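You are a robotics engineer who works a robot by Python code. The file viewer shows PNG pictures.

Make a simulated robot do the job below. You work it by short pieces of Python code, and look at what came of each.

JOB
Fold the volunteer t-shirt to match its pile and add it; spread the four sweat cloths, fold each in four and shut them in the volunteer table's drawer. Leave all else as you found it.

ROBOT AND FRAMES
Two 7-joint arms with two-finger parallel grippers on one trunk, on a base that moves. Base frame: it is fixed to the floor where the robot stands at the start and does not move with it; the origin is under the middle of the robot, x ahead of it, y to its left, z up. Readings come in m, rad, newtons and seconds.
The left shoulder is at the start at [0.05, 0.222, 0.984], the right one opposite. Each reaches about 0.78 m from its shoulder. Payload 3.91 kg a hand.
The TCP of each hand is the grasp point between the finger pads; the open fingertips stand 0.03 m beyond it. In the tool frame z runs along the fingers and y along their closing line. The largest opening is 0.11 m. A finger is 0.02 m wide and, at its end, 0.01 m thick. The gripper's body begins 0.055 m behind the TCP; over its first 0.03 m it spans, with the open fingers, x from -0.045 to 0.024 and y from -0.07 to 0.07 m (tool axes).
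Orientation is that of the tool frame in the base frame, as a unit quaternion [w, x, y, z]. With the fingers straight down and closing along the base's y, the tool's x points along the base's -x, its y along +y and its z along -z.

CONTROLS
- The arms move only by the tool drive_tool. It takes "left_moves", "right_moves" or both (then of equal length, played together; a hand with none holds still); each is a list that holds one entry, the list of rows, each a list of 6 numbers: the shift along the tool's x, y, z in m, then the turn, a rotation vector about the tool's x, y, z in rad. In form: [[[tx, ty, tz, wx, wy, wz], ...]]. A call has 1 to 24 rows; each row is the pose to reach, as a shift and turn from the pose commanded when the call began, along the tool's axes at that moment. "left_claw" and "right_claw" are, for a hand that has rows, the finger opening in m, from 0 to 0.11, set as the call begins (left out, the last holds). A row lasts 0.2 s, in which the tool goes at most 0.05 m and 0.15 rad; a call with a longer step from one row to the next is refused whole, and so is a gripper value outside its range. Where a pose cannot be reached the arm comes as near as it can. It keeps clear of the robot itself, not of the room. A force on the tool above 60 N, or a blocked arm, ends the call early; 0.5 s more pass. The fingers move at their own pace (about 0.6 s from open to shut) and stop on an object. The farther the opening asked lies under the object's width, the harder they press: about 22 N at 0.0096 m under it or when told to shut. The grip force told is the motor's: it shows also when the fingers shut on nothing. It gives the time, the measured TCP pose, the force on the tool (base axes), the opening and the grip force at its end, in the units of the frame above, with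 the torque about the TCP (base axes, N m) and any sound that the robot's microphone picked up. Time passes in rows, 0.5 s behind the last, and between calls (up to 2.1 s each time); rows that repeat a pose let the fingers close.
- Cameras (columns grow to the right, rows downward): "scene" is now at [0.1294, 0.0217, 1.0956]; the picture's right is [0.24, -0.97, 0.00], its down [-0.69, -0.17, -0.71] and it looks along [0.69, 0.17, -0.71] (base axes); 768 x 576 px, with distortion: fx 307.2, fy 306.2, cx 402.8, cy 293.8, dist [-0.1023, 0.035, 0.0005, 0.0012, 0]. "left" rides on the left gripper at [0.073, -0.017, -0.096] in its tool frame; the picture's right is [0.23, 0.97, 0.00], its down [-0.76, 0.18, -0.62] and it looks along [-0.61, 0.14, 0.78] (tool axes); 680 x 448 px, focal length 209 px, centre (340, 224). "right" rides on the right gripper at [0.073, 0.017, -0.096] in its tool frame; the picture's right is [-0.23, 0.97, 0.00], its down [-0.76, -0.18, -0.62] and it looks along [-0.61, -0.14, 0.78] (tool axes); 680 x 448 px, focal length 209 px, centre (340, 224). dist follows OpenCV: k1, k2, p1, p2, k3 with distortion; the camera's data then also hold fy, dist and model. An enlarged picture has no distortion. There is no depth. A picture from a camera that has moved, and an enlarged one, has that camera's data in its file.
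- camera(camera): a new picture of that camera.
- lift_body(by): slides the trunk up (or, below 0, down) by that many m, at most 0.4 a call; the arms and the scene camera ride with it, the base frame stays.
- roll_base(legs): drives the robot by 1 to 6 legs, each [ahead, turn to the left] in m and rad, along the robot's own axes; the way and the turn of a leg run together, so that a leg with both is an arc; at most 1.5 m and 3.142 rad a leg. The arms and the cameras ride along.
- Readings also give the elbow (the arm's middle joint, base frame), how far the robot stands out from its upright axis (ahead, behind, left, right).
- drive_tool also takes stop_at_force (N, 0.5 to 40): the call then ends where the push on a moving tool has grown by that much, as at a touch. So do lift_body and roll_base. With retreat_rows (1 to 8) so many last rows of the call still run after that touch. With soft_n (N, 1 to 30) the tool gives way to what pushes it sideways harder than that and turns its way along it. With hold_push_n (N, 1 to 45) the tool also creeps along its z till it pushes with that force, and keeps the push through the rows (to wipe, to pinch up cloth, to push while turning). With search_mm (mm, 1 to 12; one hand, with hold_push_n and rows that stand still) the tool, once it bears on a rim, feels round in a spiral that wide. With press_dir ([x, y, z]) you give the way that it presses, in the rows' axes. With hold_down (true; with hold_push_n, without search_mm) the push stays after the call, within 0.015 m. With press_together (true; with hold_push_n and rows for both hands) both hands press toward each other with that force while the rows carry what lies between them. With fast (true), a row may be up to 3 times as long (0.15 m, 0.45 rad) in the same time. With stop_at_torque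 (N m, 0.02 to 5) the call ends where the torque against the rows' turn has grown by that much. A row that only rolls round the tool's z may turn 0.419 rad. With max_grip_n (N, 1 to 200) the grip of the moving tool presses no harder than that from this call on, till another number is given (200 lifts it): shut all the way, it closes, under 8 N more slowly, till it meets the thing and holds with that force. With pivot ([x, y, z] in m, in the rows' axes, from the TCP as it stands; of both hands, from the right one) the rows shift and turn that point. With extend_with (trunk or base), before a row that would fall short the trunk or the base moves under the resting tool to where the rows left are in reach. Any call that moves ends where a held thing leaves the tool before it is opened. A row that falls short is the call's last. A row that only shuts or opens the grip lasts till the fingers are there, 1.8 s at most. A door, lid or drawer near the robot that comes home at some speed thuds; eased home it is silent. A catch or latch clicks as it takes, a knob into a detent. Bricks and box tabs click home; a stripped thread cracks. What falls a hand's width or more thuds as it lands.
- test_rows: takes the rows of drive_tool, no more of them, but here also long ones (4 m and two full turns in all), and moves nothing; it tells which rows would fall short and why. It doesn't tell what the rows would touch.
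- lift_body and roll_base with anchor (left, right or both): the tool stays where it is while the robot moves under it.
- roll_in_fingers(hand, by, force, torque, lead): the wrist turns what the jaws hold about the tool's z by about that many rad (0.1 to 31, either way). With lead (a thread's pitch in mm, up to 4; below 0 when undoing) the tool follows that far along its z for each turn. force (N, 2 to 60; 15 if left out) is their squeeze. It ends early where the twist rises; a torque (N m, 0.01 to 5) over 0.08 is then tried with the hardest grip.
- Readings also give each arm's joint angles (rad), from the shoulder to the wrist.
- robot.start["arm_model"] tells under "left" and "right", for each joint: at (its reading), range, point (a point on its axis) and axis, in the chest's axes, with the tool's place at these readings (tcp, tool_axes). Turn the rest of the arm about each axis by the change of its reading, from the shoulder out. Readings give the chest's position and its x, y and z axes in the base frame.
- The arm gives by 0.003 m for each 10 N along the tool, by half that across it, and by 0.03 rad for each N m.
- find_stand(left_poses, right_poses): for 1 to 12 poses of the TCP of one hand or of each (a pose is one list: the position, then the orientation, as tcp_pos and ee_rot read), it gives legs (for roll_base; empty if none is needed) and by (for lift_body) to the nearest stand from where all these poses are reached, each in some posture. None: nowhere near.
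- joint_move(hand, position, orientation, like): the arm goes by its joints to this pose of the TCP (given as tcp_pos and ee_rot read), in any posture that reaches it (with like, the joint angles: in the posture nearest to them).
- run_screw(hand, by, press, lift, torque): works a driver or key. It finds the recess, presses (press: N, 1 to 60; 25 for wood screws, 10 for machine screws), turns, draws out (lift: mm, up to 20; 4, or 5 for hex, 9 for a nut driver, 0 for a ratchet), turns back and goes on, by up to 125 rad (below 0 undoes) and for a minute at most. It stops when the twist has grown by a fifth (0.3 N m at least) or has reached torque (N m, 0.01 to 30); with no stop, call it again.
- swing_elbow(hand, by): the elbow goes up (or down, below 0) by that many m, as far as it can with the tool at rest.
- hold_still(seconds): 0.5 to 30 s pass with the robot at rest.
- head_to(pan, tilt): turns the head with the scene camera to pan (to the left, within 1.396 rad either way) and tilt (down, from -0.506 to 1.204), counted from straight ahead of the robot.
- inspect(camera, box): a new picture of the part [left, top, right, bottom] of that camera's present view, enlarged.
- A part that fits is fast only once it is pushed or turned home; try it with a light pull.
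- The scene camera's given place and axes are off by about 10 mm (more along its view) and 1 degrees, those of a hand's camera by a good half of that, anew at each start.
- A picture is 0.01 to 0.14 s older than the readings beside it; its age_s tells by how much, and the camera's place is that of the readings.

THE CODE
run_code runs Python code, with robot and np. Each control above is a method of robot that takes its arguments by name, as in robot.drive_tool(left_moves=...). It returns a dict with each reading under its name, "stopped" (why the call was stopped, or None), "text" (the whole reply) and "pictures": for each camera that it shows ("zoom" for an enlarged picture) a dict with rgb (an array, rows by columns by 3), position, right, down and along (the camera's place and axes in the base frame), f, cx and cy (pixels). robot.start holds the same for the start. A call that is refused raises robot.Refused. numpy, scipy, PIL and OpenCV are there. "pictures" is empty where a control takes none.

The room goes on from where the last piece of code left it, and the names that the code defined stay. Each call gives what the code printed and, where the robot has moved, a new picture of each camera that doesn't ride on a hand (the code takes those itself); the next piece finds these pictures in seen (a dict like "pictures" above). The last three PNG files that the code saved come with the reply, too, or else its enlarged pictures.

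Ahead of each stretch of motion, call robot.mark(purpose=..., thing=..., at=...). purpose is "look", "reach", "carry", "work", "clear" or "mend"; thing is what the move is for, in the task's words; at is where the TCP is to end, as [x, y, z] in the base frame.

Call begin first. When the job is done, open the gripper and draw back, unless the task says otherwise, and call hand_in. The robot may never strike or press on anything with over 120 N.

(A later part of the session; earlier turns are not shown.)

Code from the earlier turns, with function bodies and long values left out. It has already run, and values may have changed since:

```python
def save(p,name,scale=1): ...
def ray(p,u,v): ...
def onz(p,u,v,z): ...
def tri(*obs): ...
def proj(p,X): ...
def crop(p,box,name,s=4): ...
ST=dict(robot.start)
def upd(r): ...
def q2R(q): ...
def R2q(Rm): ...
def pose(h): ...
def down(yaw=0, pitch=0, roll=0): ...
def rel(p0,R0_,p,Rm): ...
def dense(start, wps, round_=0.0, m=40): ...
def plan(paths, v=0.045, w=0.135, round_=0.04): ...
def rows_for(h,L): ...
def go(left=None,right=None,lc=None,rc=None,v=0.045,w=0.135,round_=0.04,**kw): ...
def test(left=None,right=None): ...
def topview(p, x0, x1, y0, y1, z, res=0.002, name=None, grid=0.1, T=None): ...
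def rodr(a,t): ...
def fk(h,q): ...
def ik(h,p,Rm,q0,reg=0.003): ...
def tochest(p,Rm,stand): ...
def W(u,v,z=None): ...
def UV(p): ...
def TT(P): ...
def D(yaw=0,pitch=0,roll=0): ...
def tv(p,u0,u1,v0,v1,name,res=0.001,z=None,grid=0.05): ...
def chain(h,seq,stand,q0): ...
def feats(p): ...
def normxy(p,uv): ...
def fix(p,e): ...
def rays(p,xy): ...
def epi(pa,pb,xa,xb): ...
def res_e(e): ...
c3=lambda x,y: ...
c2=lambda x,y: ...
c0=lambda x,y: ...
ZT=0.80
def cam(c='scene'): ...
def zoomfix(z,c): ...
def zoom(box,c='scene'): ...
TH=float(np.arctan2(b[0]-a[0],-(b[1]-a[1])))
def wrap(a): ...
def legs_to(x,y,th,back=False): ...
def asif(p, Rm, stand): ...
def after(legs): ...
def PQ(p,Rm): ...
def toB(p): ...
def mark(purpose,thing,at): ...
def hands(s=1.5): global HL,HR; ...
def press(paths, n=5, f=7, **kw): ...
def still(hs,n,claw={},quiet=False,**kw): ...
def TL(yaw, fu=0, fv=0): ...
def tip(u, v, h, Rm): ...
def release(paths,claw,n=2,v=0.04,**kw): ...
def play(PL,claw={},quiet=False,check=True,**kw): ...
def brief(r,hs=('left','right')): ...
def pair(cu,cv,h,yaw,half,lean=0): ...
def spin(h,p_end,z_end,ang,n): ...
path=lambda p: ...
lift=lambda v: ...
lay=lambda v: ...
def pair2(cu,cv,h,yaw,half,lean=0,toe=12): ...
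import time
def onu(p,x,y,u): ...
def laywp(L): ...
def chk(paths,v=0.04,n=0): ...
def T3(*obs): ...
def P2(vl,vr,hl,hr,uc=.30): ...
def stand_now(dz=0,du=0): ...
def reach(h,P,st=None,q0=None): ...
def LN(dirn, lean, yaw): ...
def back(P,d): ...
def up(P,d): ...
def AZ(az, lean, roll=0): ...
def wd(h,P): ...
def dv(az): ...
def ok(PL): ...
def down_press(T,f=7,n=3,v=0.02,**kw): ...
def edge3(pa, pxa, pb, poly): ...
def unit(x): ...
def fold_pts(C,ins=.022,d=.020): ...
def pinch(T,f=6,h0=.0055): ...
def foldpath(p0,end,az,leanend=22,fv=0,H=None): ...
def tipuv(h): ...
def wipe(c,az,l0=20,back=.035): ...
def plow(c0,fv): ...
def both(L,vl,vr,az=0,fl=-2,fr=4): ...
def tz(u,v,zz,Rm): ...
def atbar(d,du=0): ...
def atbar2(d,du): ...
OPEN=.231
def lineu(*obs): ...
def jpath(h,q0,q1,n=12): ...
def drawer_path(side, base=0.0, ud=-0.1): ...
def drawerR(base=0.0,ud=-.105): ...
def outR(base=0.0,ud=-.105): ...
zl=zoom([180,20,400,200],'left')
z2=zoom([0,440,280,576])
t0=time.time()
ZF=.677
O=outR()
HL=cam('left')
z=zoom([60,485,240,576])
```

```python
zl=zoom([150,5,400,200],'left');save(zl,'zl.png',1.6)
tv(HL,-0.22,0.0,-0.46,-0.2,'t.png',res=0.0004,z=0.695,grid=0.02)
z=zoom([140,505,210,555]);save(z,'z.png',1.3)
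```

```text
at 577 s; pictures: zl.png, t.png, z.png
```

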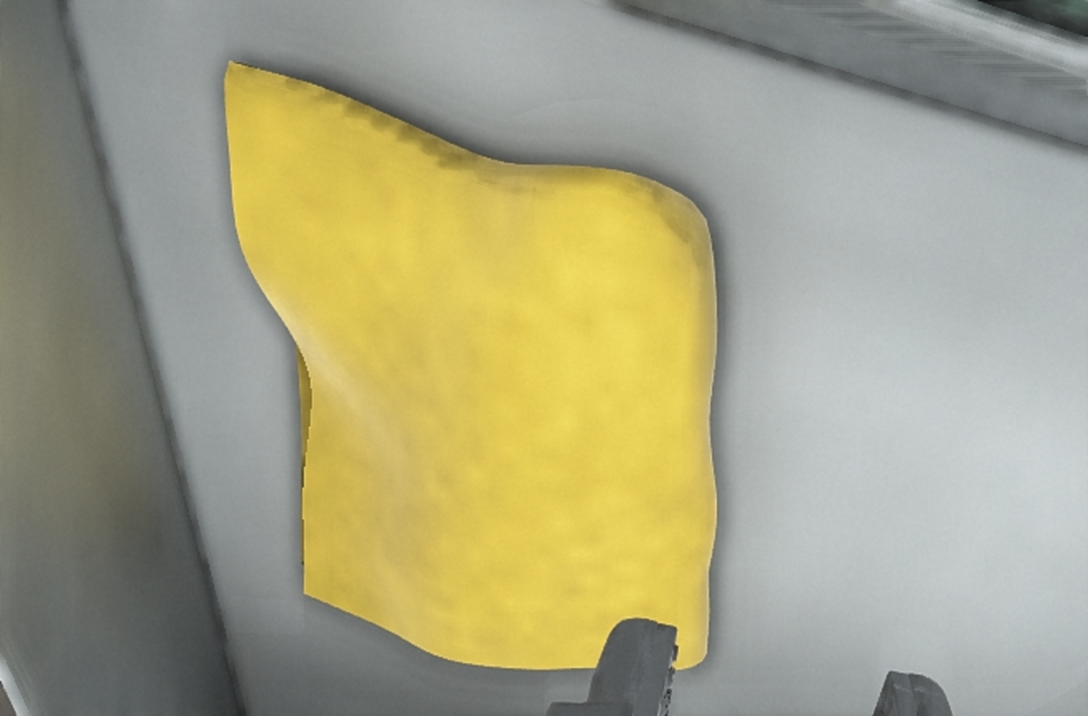

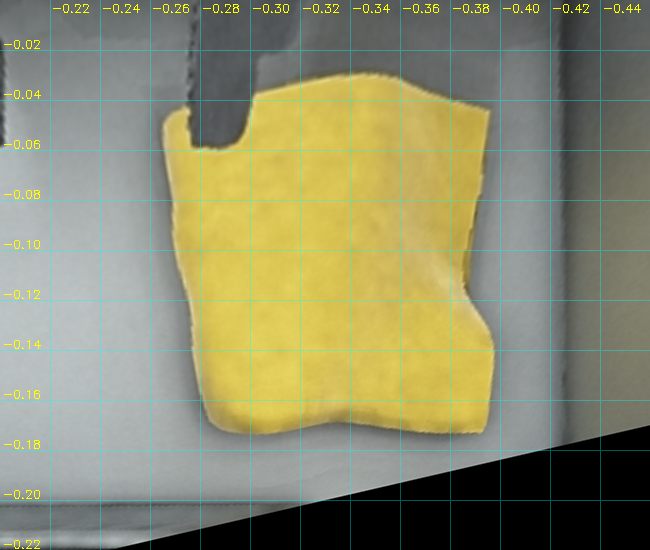

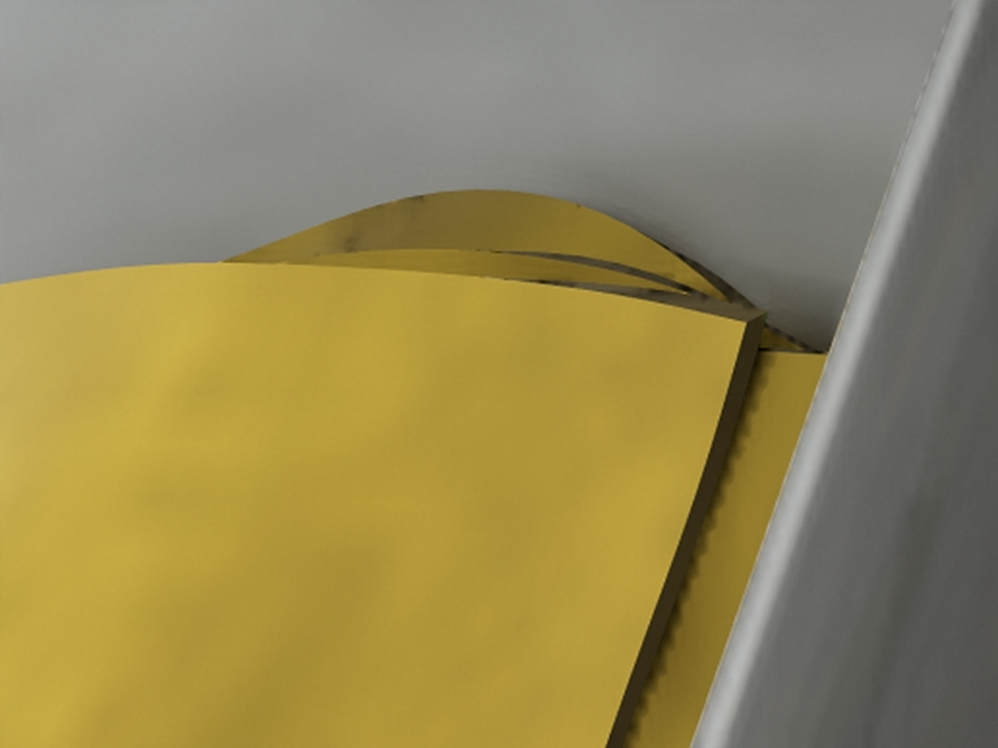

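```python
t0=time.time()
R0=TL(0,0,0)
mark('work','sweat cloth (yellow)',tz(-.085,-.352,ZF+.017,R0)[0])
r=go(left=[tz(-.088,-.335,ZF+.085,R0),tz(-.085,-.342,ZF+.05,R0),tz(-.085,-.348,ZF+.017,R0)],lc=0.006,v=0.024,round_=0.015)
mark('clear','sweat cloth (yellow)',tz(-.1,-.27,ZT+.02,R0)[0])
r=go(left=[tz(-.085,-.348,ZF+.07,R0),tz(-.1,-.27,ZT+.02,R0)],v=0.035,round_=0.02)
HL=cam('left');zl=zoom([160,5,440,220],'left');save(zl,'zl.png',1.4)
z=zoom([90,495,220,576]);save(z,'z.png',1.3)
tv(HL,-0.22,0.0,-0.46,-0.2,'t.png',res=0.0004,z=0.695,grid=0.02)
print(time.time()-t0)
```

```text
t 578.7 stopped: None | base [-0.2057 -0.7292 -0.0118] chest z 1.1865
  left tip [-0.0846 -0.349 ] h -0.1049 F [1.5, 2.8, 5.2] open 0.0062 grip 0.1 q [0.72, 1.55, -2.05, 2.11, 0.45, -0.59, 1.22]
t 580.4 stopped: None | base [-0.2057 -0.7292 -0.0118] chest z 1.1862
  left tip [-0.0999 -0.2696] h 0.0194 F [0.3, 0.9, 1.3] open 0.0062 grip 0.2 q [0.61, 2.11, -1.74, 2.26, 1.18, -0.5, 0.35]
8.149035215377808
at 580 s; pictures: scene, zl.png, z.png, t.png
```

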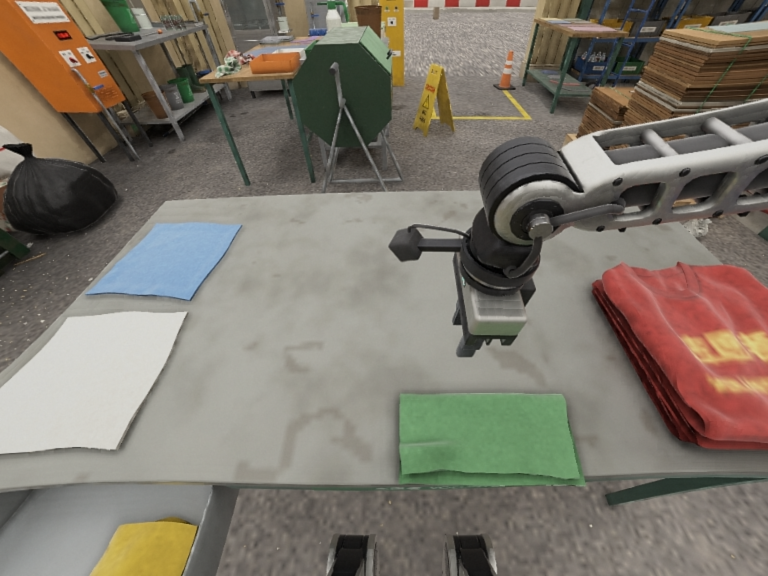

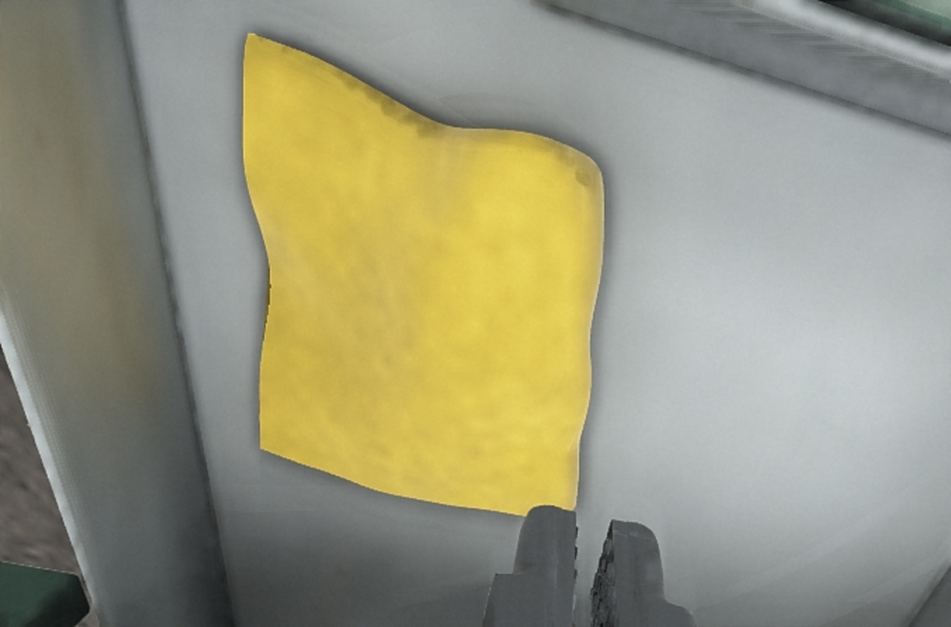

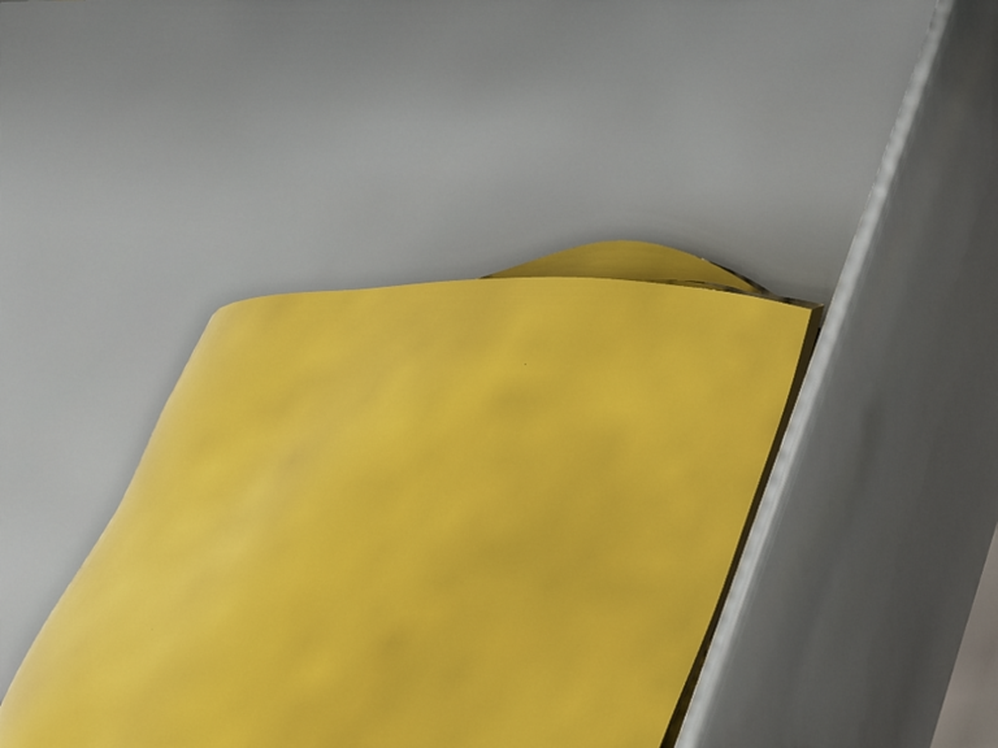

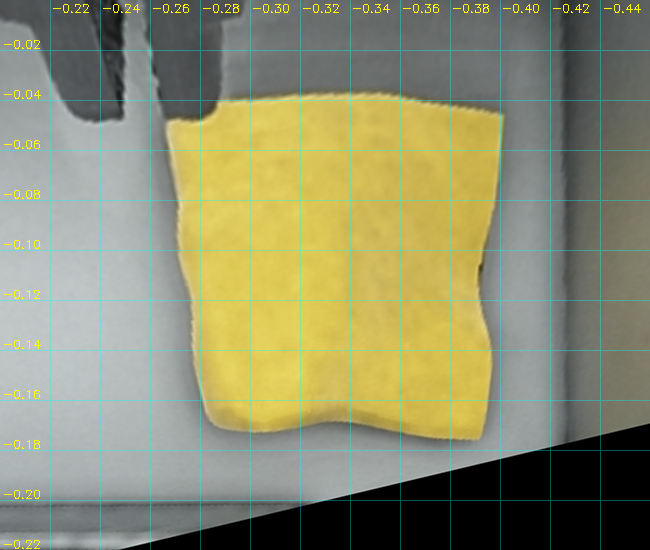

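```python
t0=time.time()
cg=np.array([.064,-.848]);Rg=TL(-2,0,0)
pl=[tip(-.04,-.28,.06,TL(0,-3,0)),tip(.11,-.42,.07,TL(0,-3,0)),tip(.10,-.78,.06,Rg),tip(*cg,.03,Rg)]
Rr=TL(-90,4,4)
pr=[tip(.17,-.84,.14,Rr),tip(.21,-.92,.15,Rr),tip(.25,-1.02,.16,Rr),tip(.255,-1.03,.16,Rr)]
s=chk({'left':pl,'right':pr});print(s)
if s.startswith('ok'):
    mark('reach','sweat cloth (green)',tip(*cg,.008,Rg)[0])
    r=go(pl,pr,lc=0.06,v=0.045)
    r=pinch({'left':(cg,Rg)},f=9,h0=.0075)
    HL=cam('left');save(HL,'l.png',1.4)
print(time.time()-t0)
```

```text
ok 18
t 584.1 stopped: None | base [-0.2057 -0.7292 -0.0118] chest z 1.1857
  left tip [ 0.0606 -0.8492] h 0.0297 F [0.8, 0.8, 0.2] open 0.0597 grip 0.1 q [0.96, -0.11, -1.53, 1.66, 0.98, -1.72, 1.68]
  right tip [ 0.2555 -1.0299] h 0.1598 F [1.0, 0.8, 1.2] open 0.0355 grip 0.0 q [1.74, 1.05, -1.81, 1.73, -1.49, 1.37, -0.92]
t 585.0 stopped: None | base [-0.2058 -0.7291 -0.0118] chest z 1.1858
  left tip [ 0.0642 -0.848 ] h 0.0079 F [-0.1, 0.5, 5.4] open 0.0597 grip 0.0 q [0.94, -0.09, -1.56, 1.63, 0.94, -1.66, 1.66]
t 587.5 stopped: None | base [-0.2058 -0.7291 -0.0118] chest z 1.1857
  left tip [ 0.0641 -0.8481] h 0.0064 F [-0.1, 2.6, 8.8] open 0.0129 grip 21.0 q [0.93, -0.09, -1.56, 1.62, 0.94, -1.66, 1.65]
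13.709149599075317
at 588 s; pictures: scene, l.png
```

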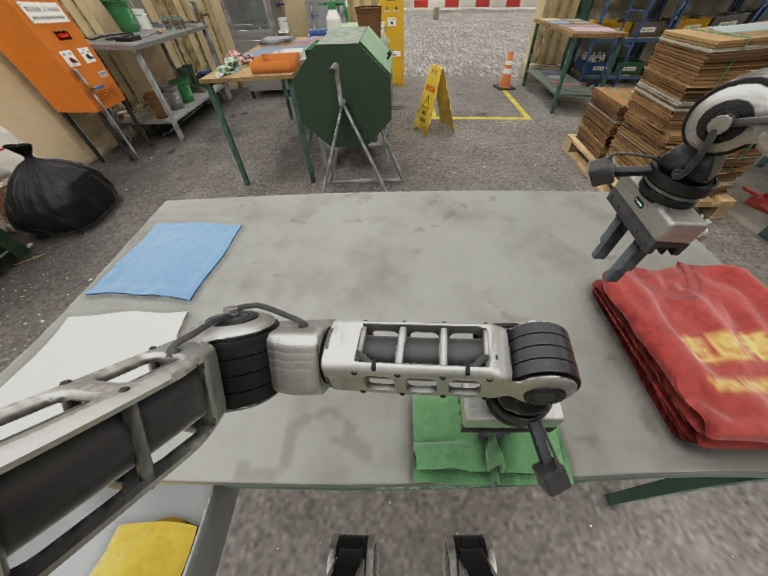

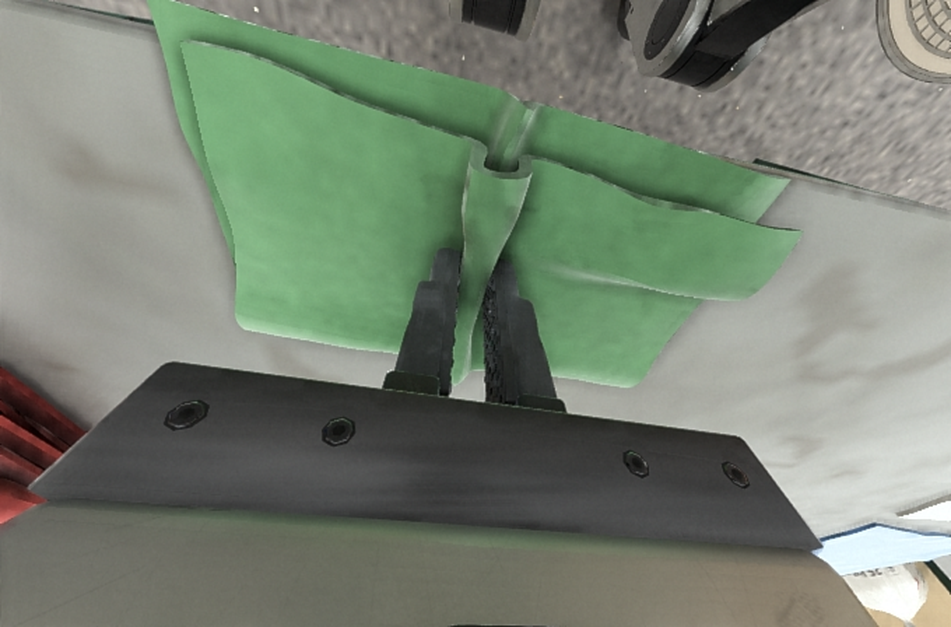

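```python
t0=time.time()
mark('work','sweat cloth (green)',tip(.17,-.48,.15,R0)[0])
r=go(left=[tip(cg[0]+.01,cg[1],.10,Rg),tip(.13,-.78,.145,R0),tip(.17,-.48,.15,R0)],v=0.035,round_=0.03)
HL=cam('left');save(HL,'l.png',1.4)
z=zoom([130,210,380,400]);save(z,'z.png',1.2)
print(time.time()-t0)
```

```text
t 590.8 stopped: None | base [-0.2058 -0.7291 -0.0138] chest z 1.1861
  left tip [ 0.1709 -0.4798] h 0.1469 F [0.8, 1.7, 0.6] open 0.0125 grip 20.2 q [1.31, 1.12, -1.34, 2.09, 1.48, -1.63, 0.97]
14.452105045318604
at 593 s; pictures: scene, l.png, z.png
```

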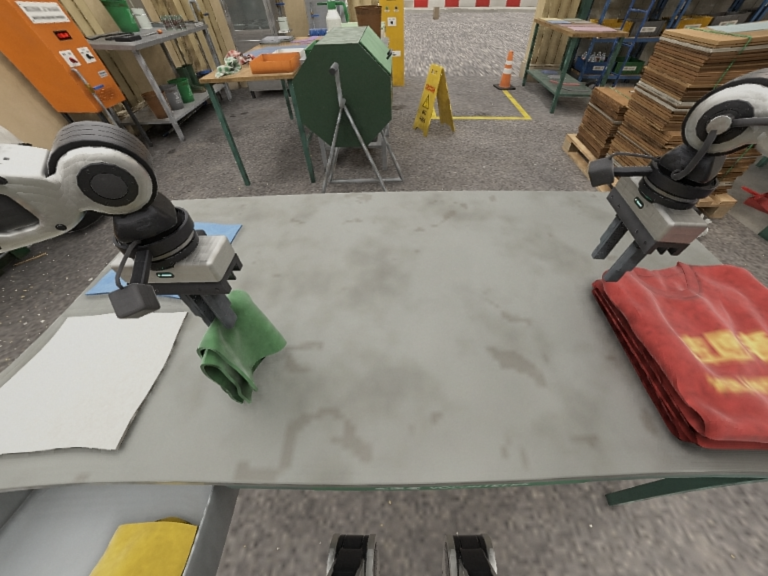

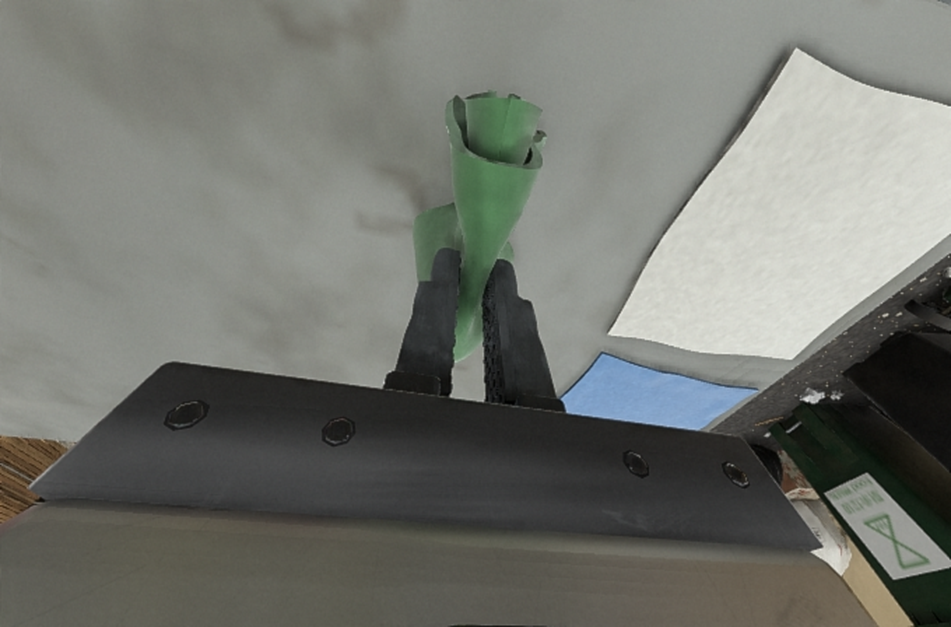

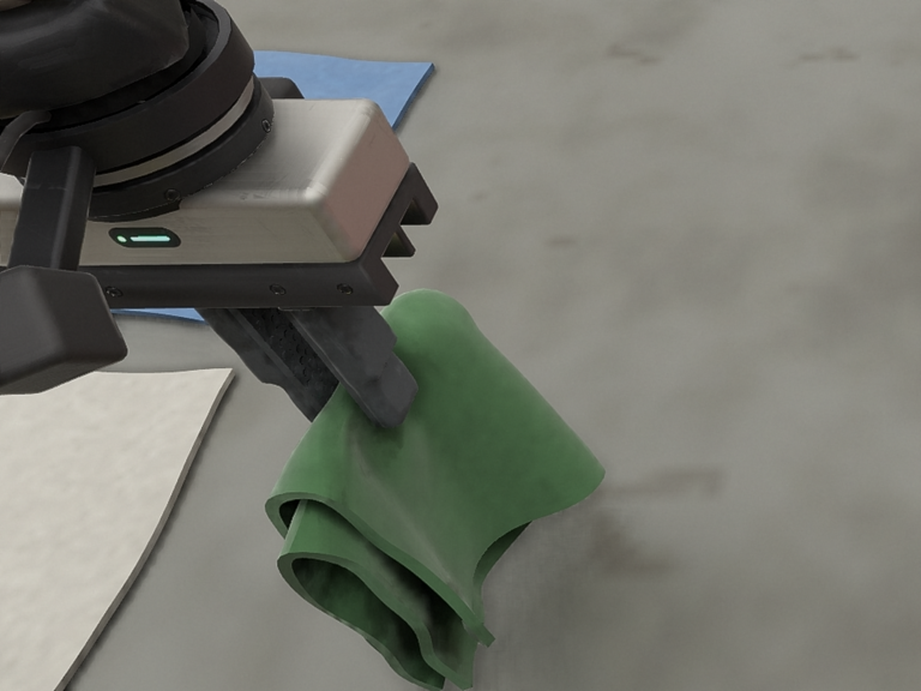

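```python
t0=time.time()
def drawerL(base=0.0,ud=-.102):
    L=lambda l:TL(0,0,-l);zf=ZF+base
    return [tz(ud,-.225,zf+.165,L(16)),tz(ud,-.243,zf+.13,L(22)),tz(ud,-.24,zf+.108,L(23)),tz(ud,-.196,zf+.07,L(21)),tz(ud,-.15,zf+.04,L(17)),tz(ud,-.120,zf+.027,L(13))]
def outL(base=0.0,ud=-.102):
    L=lambda l:TL(0,0,-l);zf=ZF+base
    return [tz(ud,-.108,zf+.045,L(10)),tz(ud,-.098,zf+.085,L(4)),tz(ud,-.13,ZT+.02,L(0))]
wayL=[tip(.10,-.29,.15,R0),tip(-.06,-.215,.145,TL(0,0,-4)),tip(-.10,-.21,.10,TL(0,0,-8))]
D2=drawerL()
print(test(wayL+D2+outL()))
mark('carry','sweat cloth (green)',D2[-1][0])
r=go(left=wayL+D2[:2],v=0.036)
r=go(left=D2[2:],v=0.022,round_=0.015)
HL=cam('left');save(HL,'l.png',1.5)
z=zoom([0,470,240,576]);save(z,'z.png',1.3)
print(time.time()-t0)
```

```text
every row is in reach
t 597.3 stopped: None | base [-0.2058 -0.7291 -0.0118] chest z 1.1868
  left tip [-0.1016 -0.2434] h 0.0055 F [0.0, 1.0, 2.2] open 0.0125 grip 19.8 q [1.44, 2.16, -2.16, 1.81, 1.88, -1.05, -0.56]
t 600.2 stopped: None | base [-0.2058 -0.7292 -0.0118] chest z 1.1865
  left tip [-0.1016 -0.1211] h -0.0968 F [0.5, -0.5, 1.2] open 0.0125 grip 19.8 q [2.34, 2.23, -2.56, 1.12, 1.46, -1.26, -0.88]
25.128904104232788
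at 600 s; pictures: scene, l.png, z.png
```

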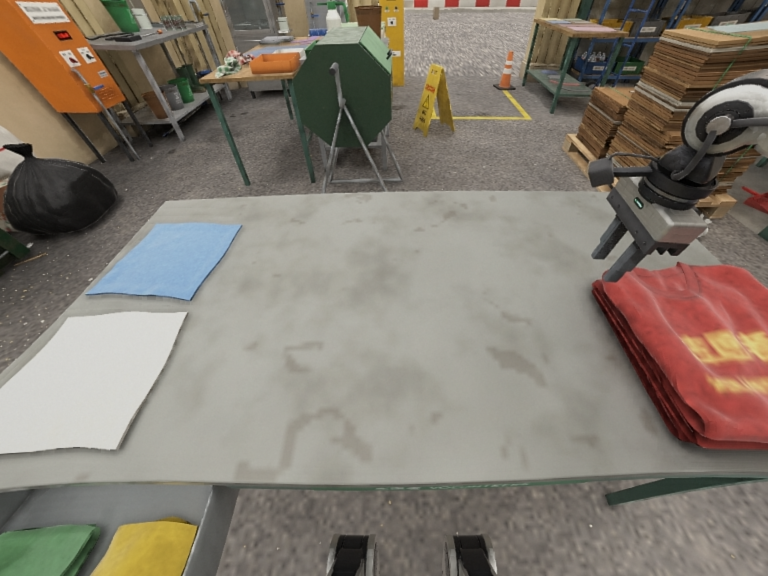

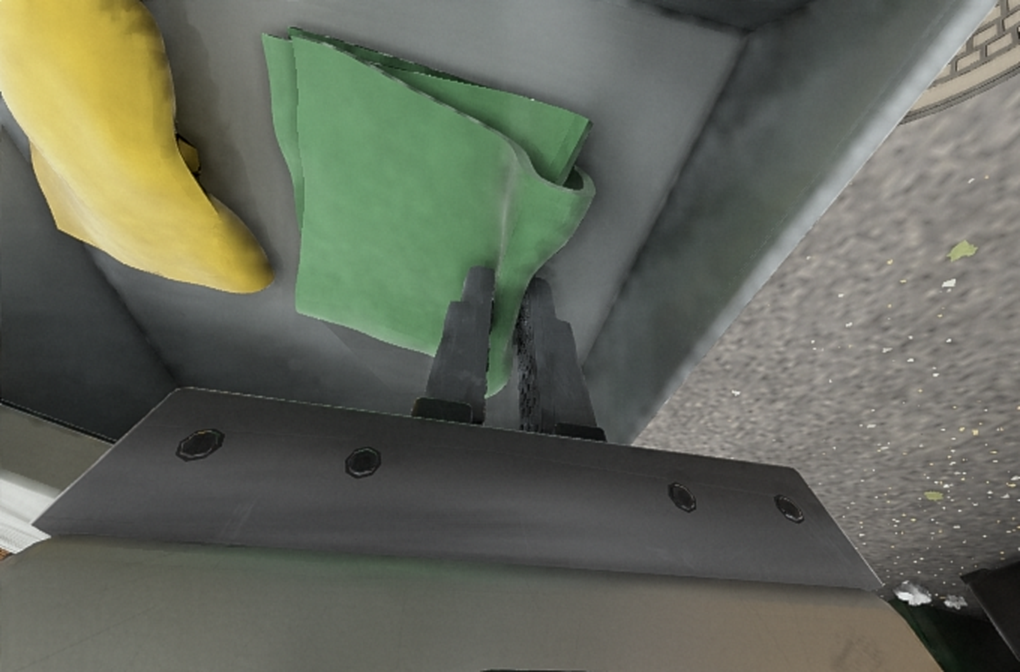

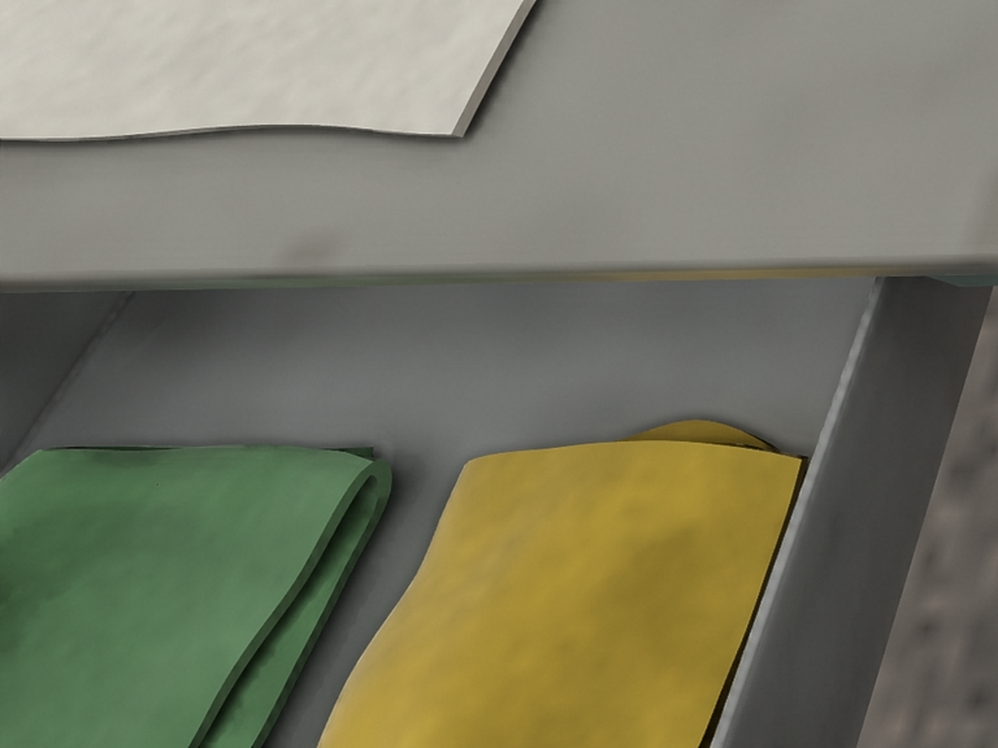

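```python
print(ZT,ZF,OPEN,TH)
S=cam();save(S,'s.png',1.5)
HL=cam('left');save(HL,'l.png',2)
```

```text
0.8 0.677 0.231 0.24175148055631995
at 600 s; pictures: s.png, l.png
```

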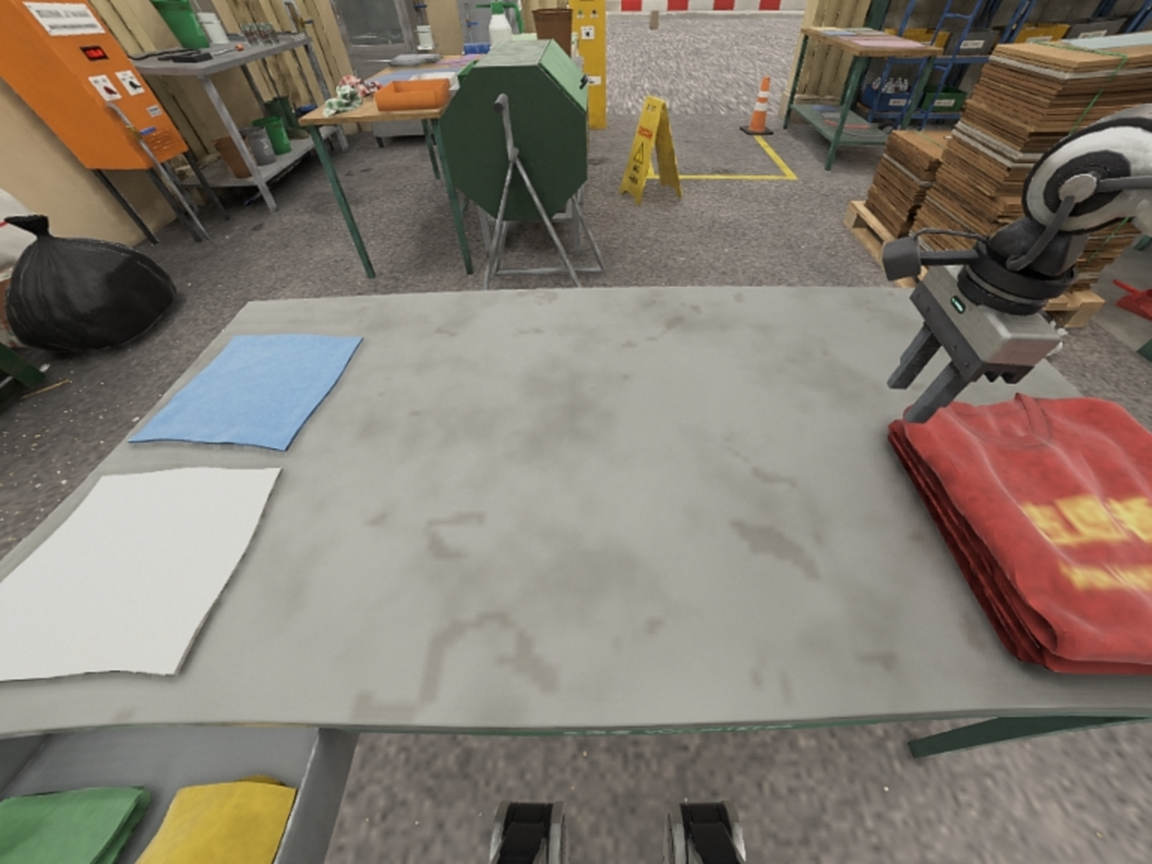

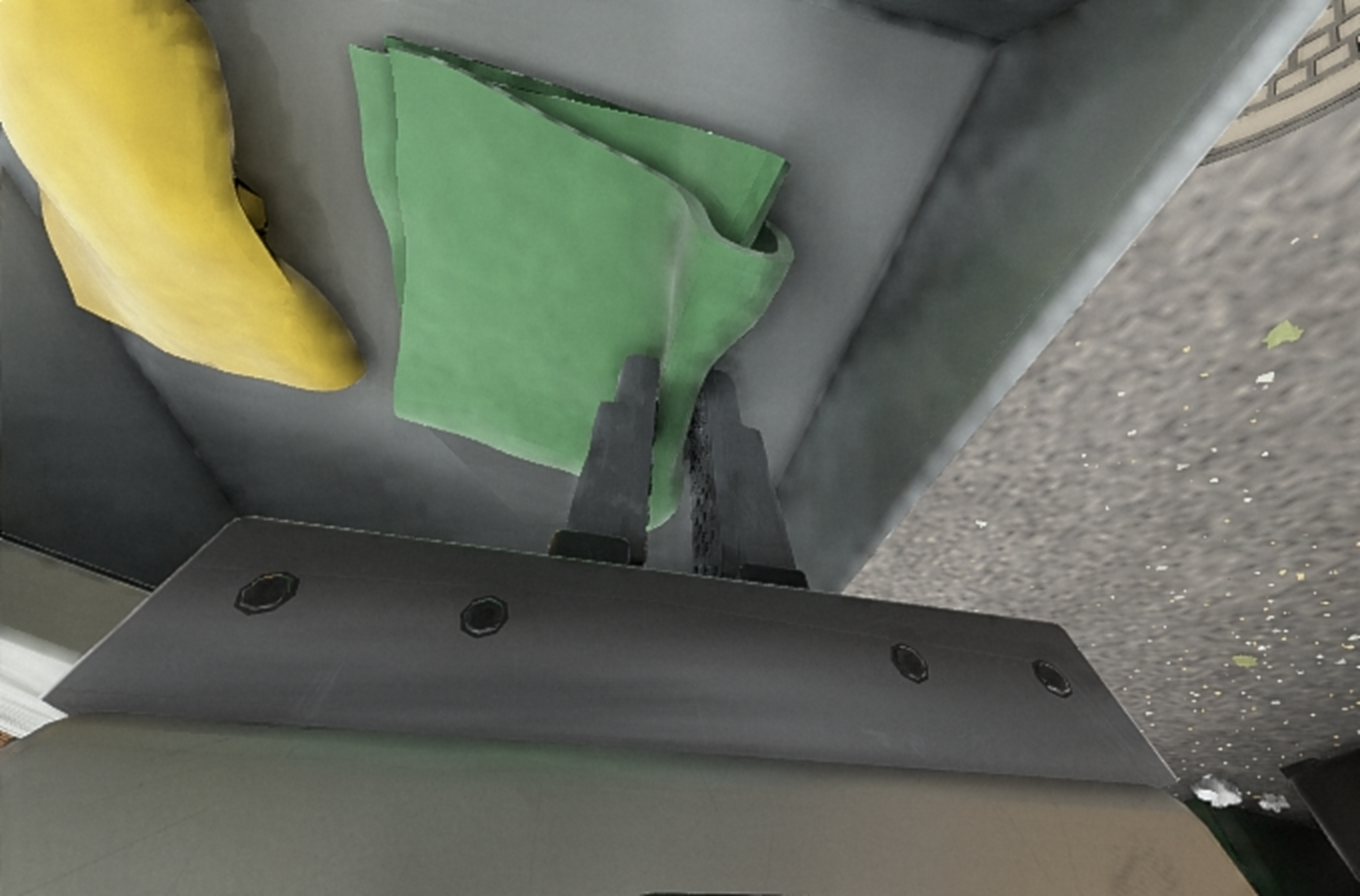

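```python
O=outL()
print(chk({'left':O},v=0.025,n=1))
mark('clear','green sweat cloth',O[-1][0])
r=release({'left':O},0.035,n=1,v=0.025)
HL=cam('left');save(HL,'l.png',2)
```

```text
ok 7
t 602.4 stopped: None | base [-0.2058 -0.7292 -0.0118] chest z 1.1871
  left tip [-0.1016 -0.1301] h 0.0207 F [0.2, 1.6, 0.3] open 0.0343 grip 0.0 q [1.94, 2.37, -2.09, 1.74, 1.26, -1.36, -0.52]
at 602 s; pictures: scene, l.png
```

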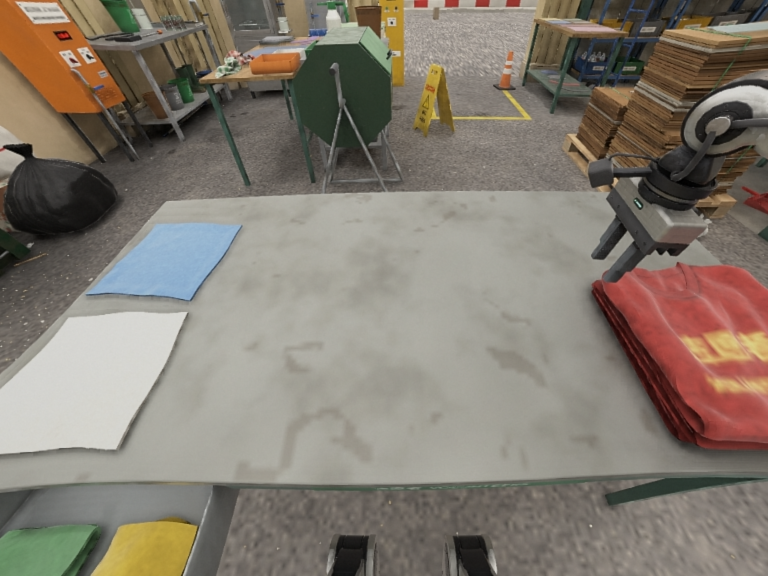

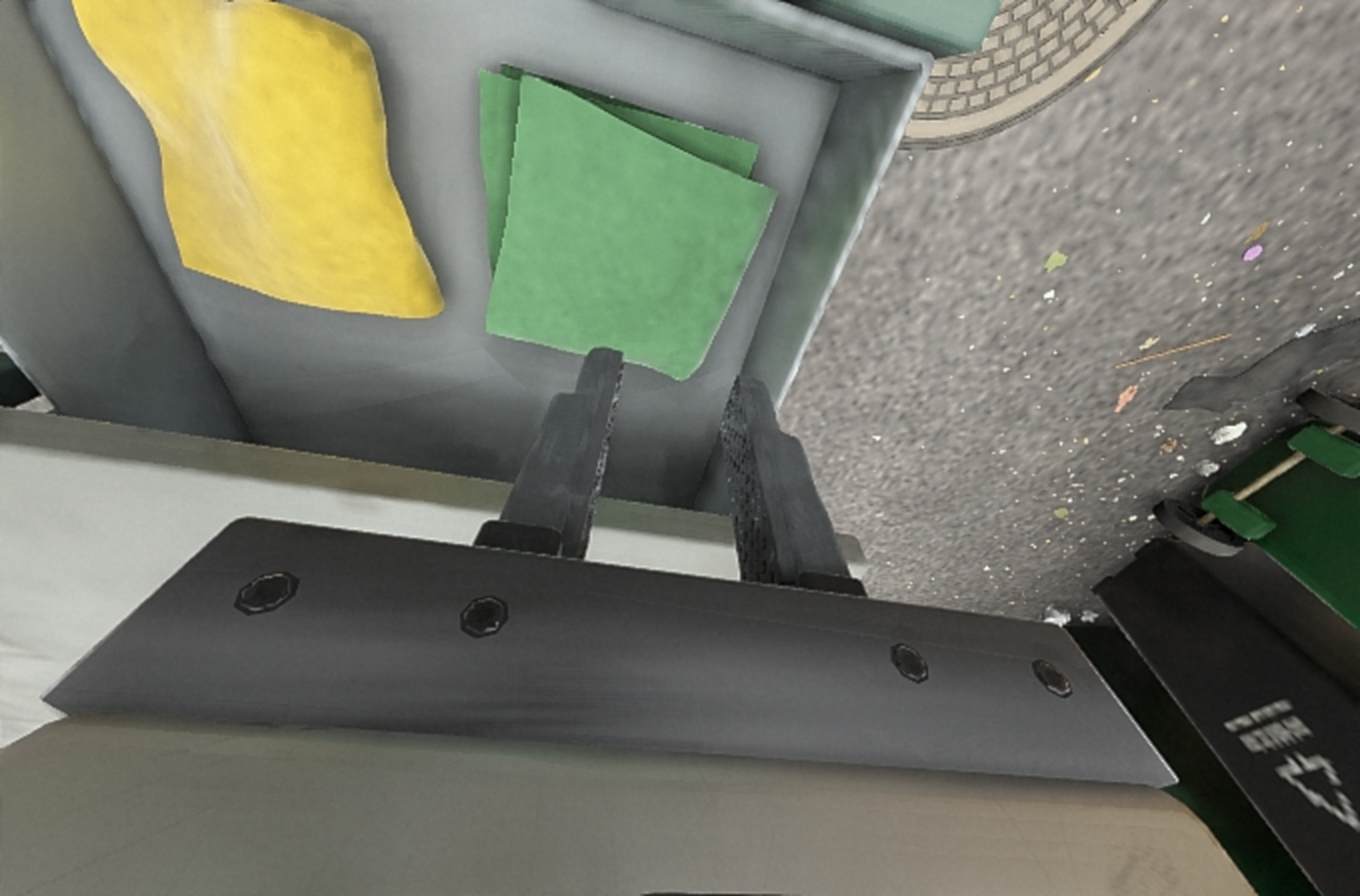

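```python
S=cam()
a=tv(HL,-.24,.02,-.48,-.02,'a.png',res=0.0005,z=ZF+0.012)
Z=zoom([0,470,260,576]);save(Z,'z.png',1.2)
b=tv(S,-.02,.70,-.80,.04,'b.png',res=0.001)
```

```text
at 602 s; pictures: a.png, z.png, b.png
```

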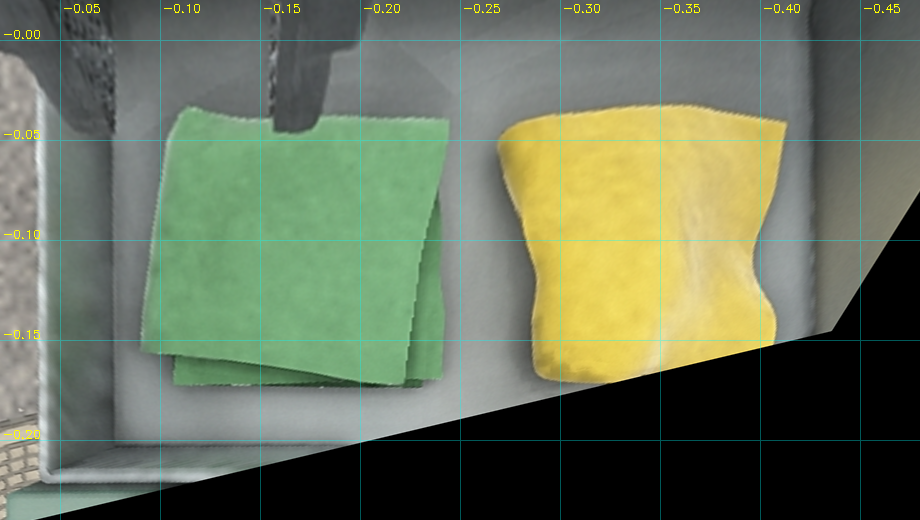

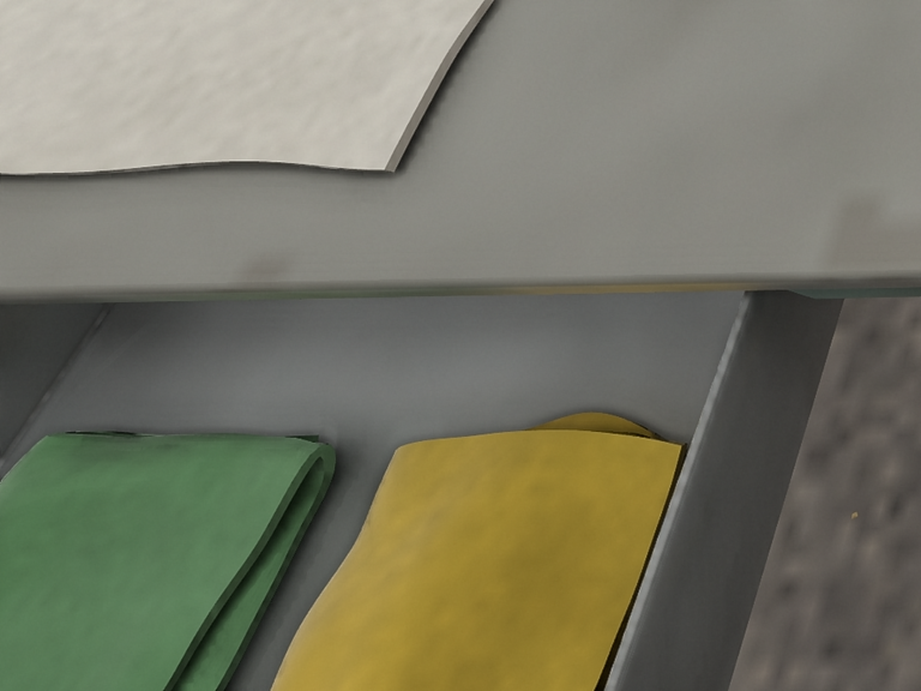

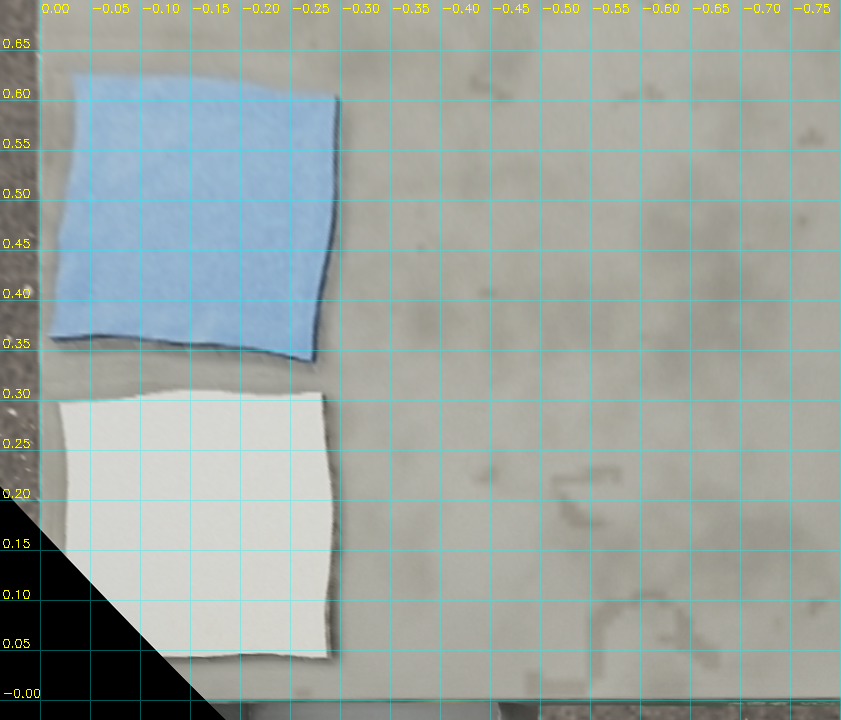

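```python
for fv in (-2,5,10,15):
    Rm=TL(-90,0,fv)
    P=[tip(-.05,-.125,.075,TL(-15,0,fv*.2)),tip(.14,-.075,.06,TL(-80,0,fv*.9)),tip(.175,-.063,.025,Rm),tip(.175,-.063,.0045,Rm)]
    print(fv,chk({'left':P}), wd('left',P[-1]), chk({'left':P+[tip(.175,-.435,.0045,TL(-90,0,-2))]}))
print(ST['left_elbow'] if 'left_elbow' in ST else [k for k in ST])
```

```text
-2 ok 13 0.5821996406887059 ok 22
5 ok 13 0.5617864674575086 ok 22
10 ok 13 0.5482621591448128 ok 22
15 ok 13 0.5358163556470711 ok 22
[0.162, -0.006, 1.105]
at 602 s; pictures: scene
```

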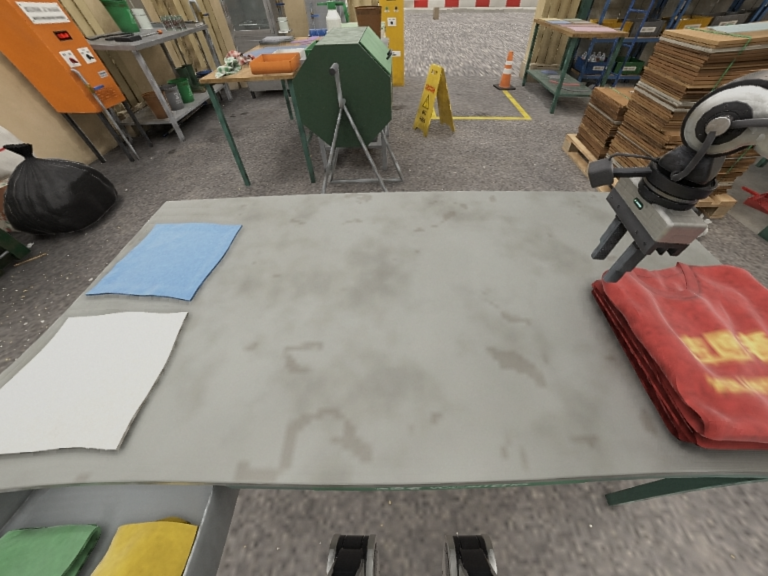

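```python
Rm=TL(-90,0,0)
P=[tip(-.06,-.125,.07,TL(-15,0,0)),tip(.13,-.078,.065,TL(-80,0,0)),tip(.173,-.064,.035,Rm)]
mark('reach','white sweat cloth',tip(.173,-.064,.0045,Rm)[0])
r=go(left=P,lc=0.056)
HL=cam('left');save(HL,'l.png',1.5)
tv(HL,-.02,.38,-.36,.04,'a.png',res=0.0005,z=ZT+.004);
```

```text
t 605.3 stopped: None | base [-0.2057 -0.7292 -0.0118] chest z 1.1832
  left tip [ 0.1735 -0.0644] h 0.0338 F [0.2, -0.9, 1.8] open 0.0554 grip 0.1 q [1.5, 1.18, -2.22, 0.63, 2.18, -1.15, -2.24]
at 605 s; pictures: scene, l.png, a.png
```

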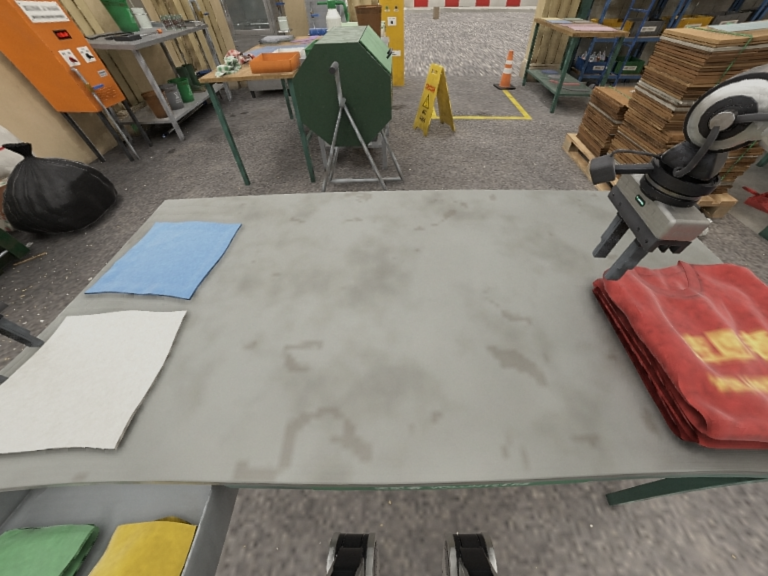

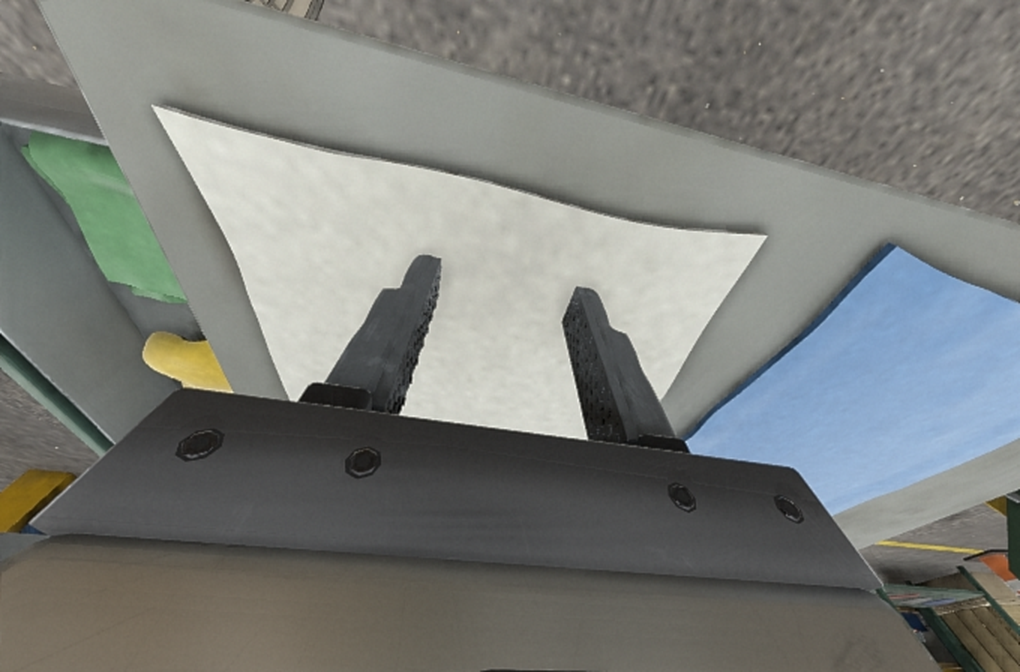

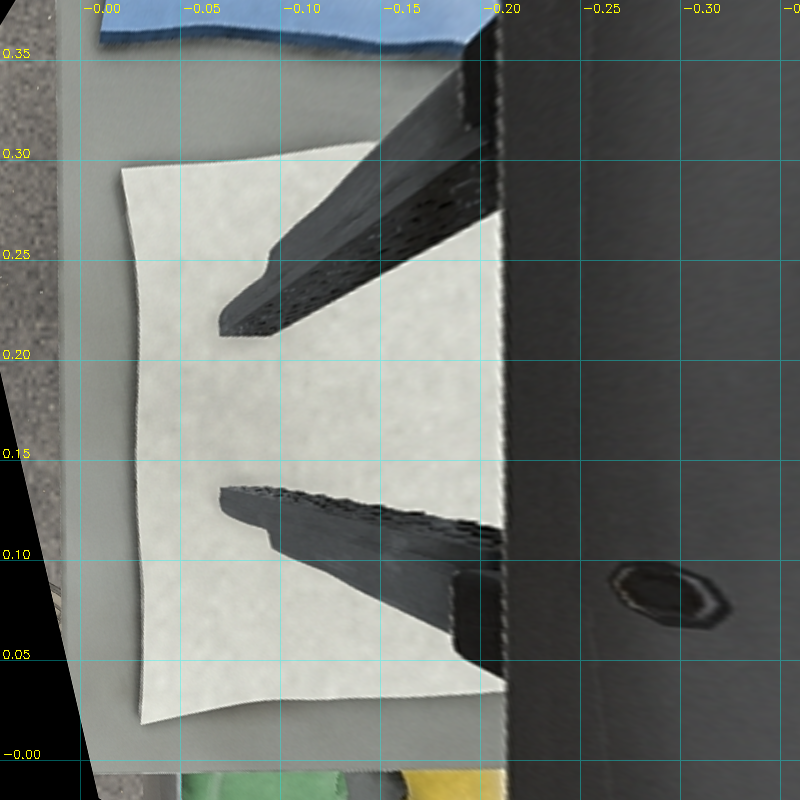

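```python
Rm=TL(-90,0,0)
r=go(left=[tip(.164,-.065,.0045,Rm)],v=0.018)
mark('carry','white sweat cloth',tip(.18,-.435,.0045,Rm)[0])
PL=plan({'left':[tip(.169,-.165,.0045,Rm)]},v=0.022)
PL['left']=[pose('left')]*2+PL['left']
r=play(PL,hold_push_n=5)
S=cam();tv(S,-.02,.40,-.60,.04,'b.png',res=0.0007);
```

```text
t 606.2 stopped: None | base [-0.2057 -0.7292 -0.0118] chest z 1.1832
  left tip [ 0.164 -0.065] h 0.0052 F [-0.8, 1.7, 1.8] open 0.0554 grip 0.1 q [1.4, 1.18, -2.19, 0.64, 2.21, -1.08, -2.25]
t 608.0 stopped: None | base [-0.2058 -0.7292 -0.0118] chest z 1.1832
  left tip [ 0.1691 -0.1648] h 0.0038 F [-0.2, 4.4, 4.7] open 0.0554 grip 0.0 q [1.62, 1.35, -2.23, 1.25, 1.8, -1.0, -1.73]
at 608 s; pictures: scene, b.png
```

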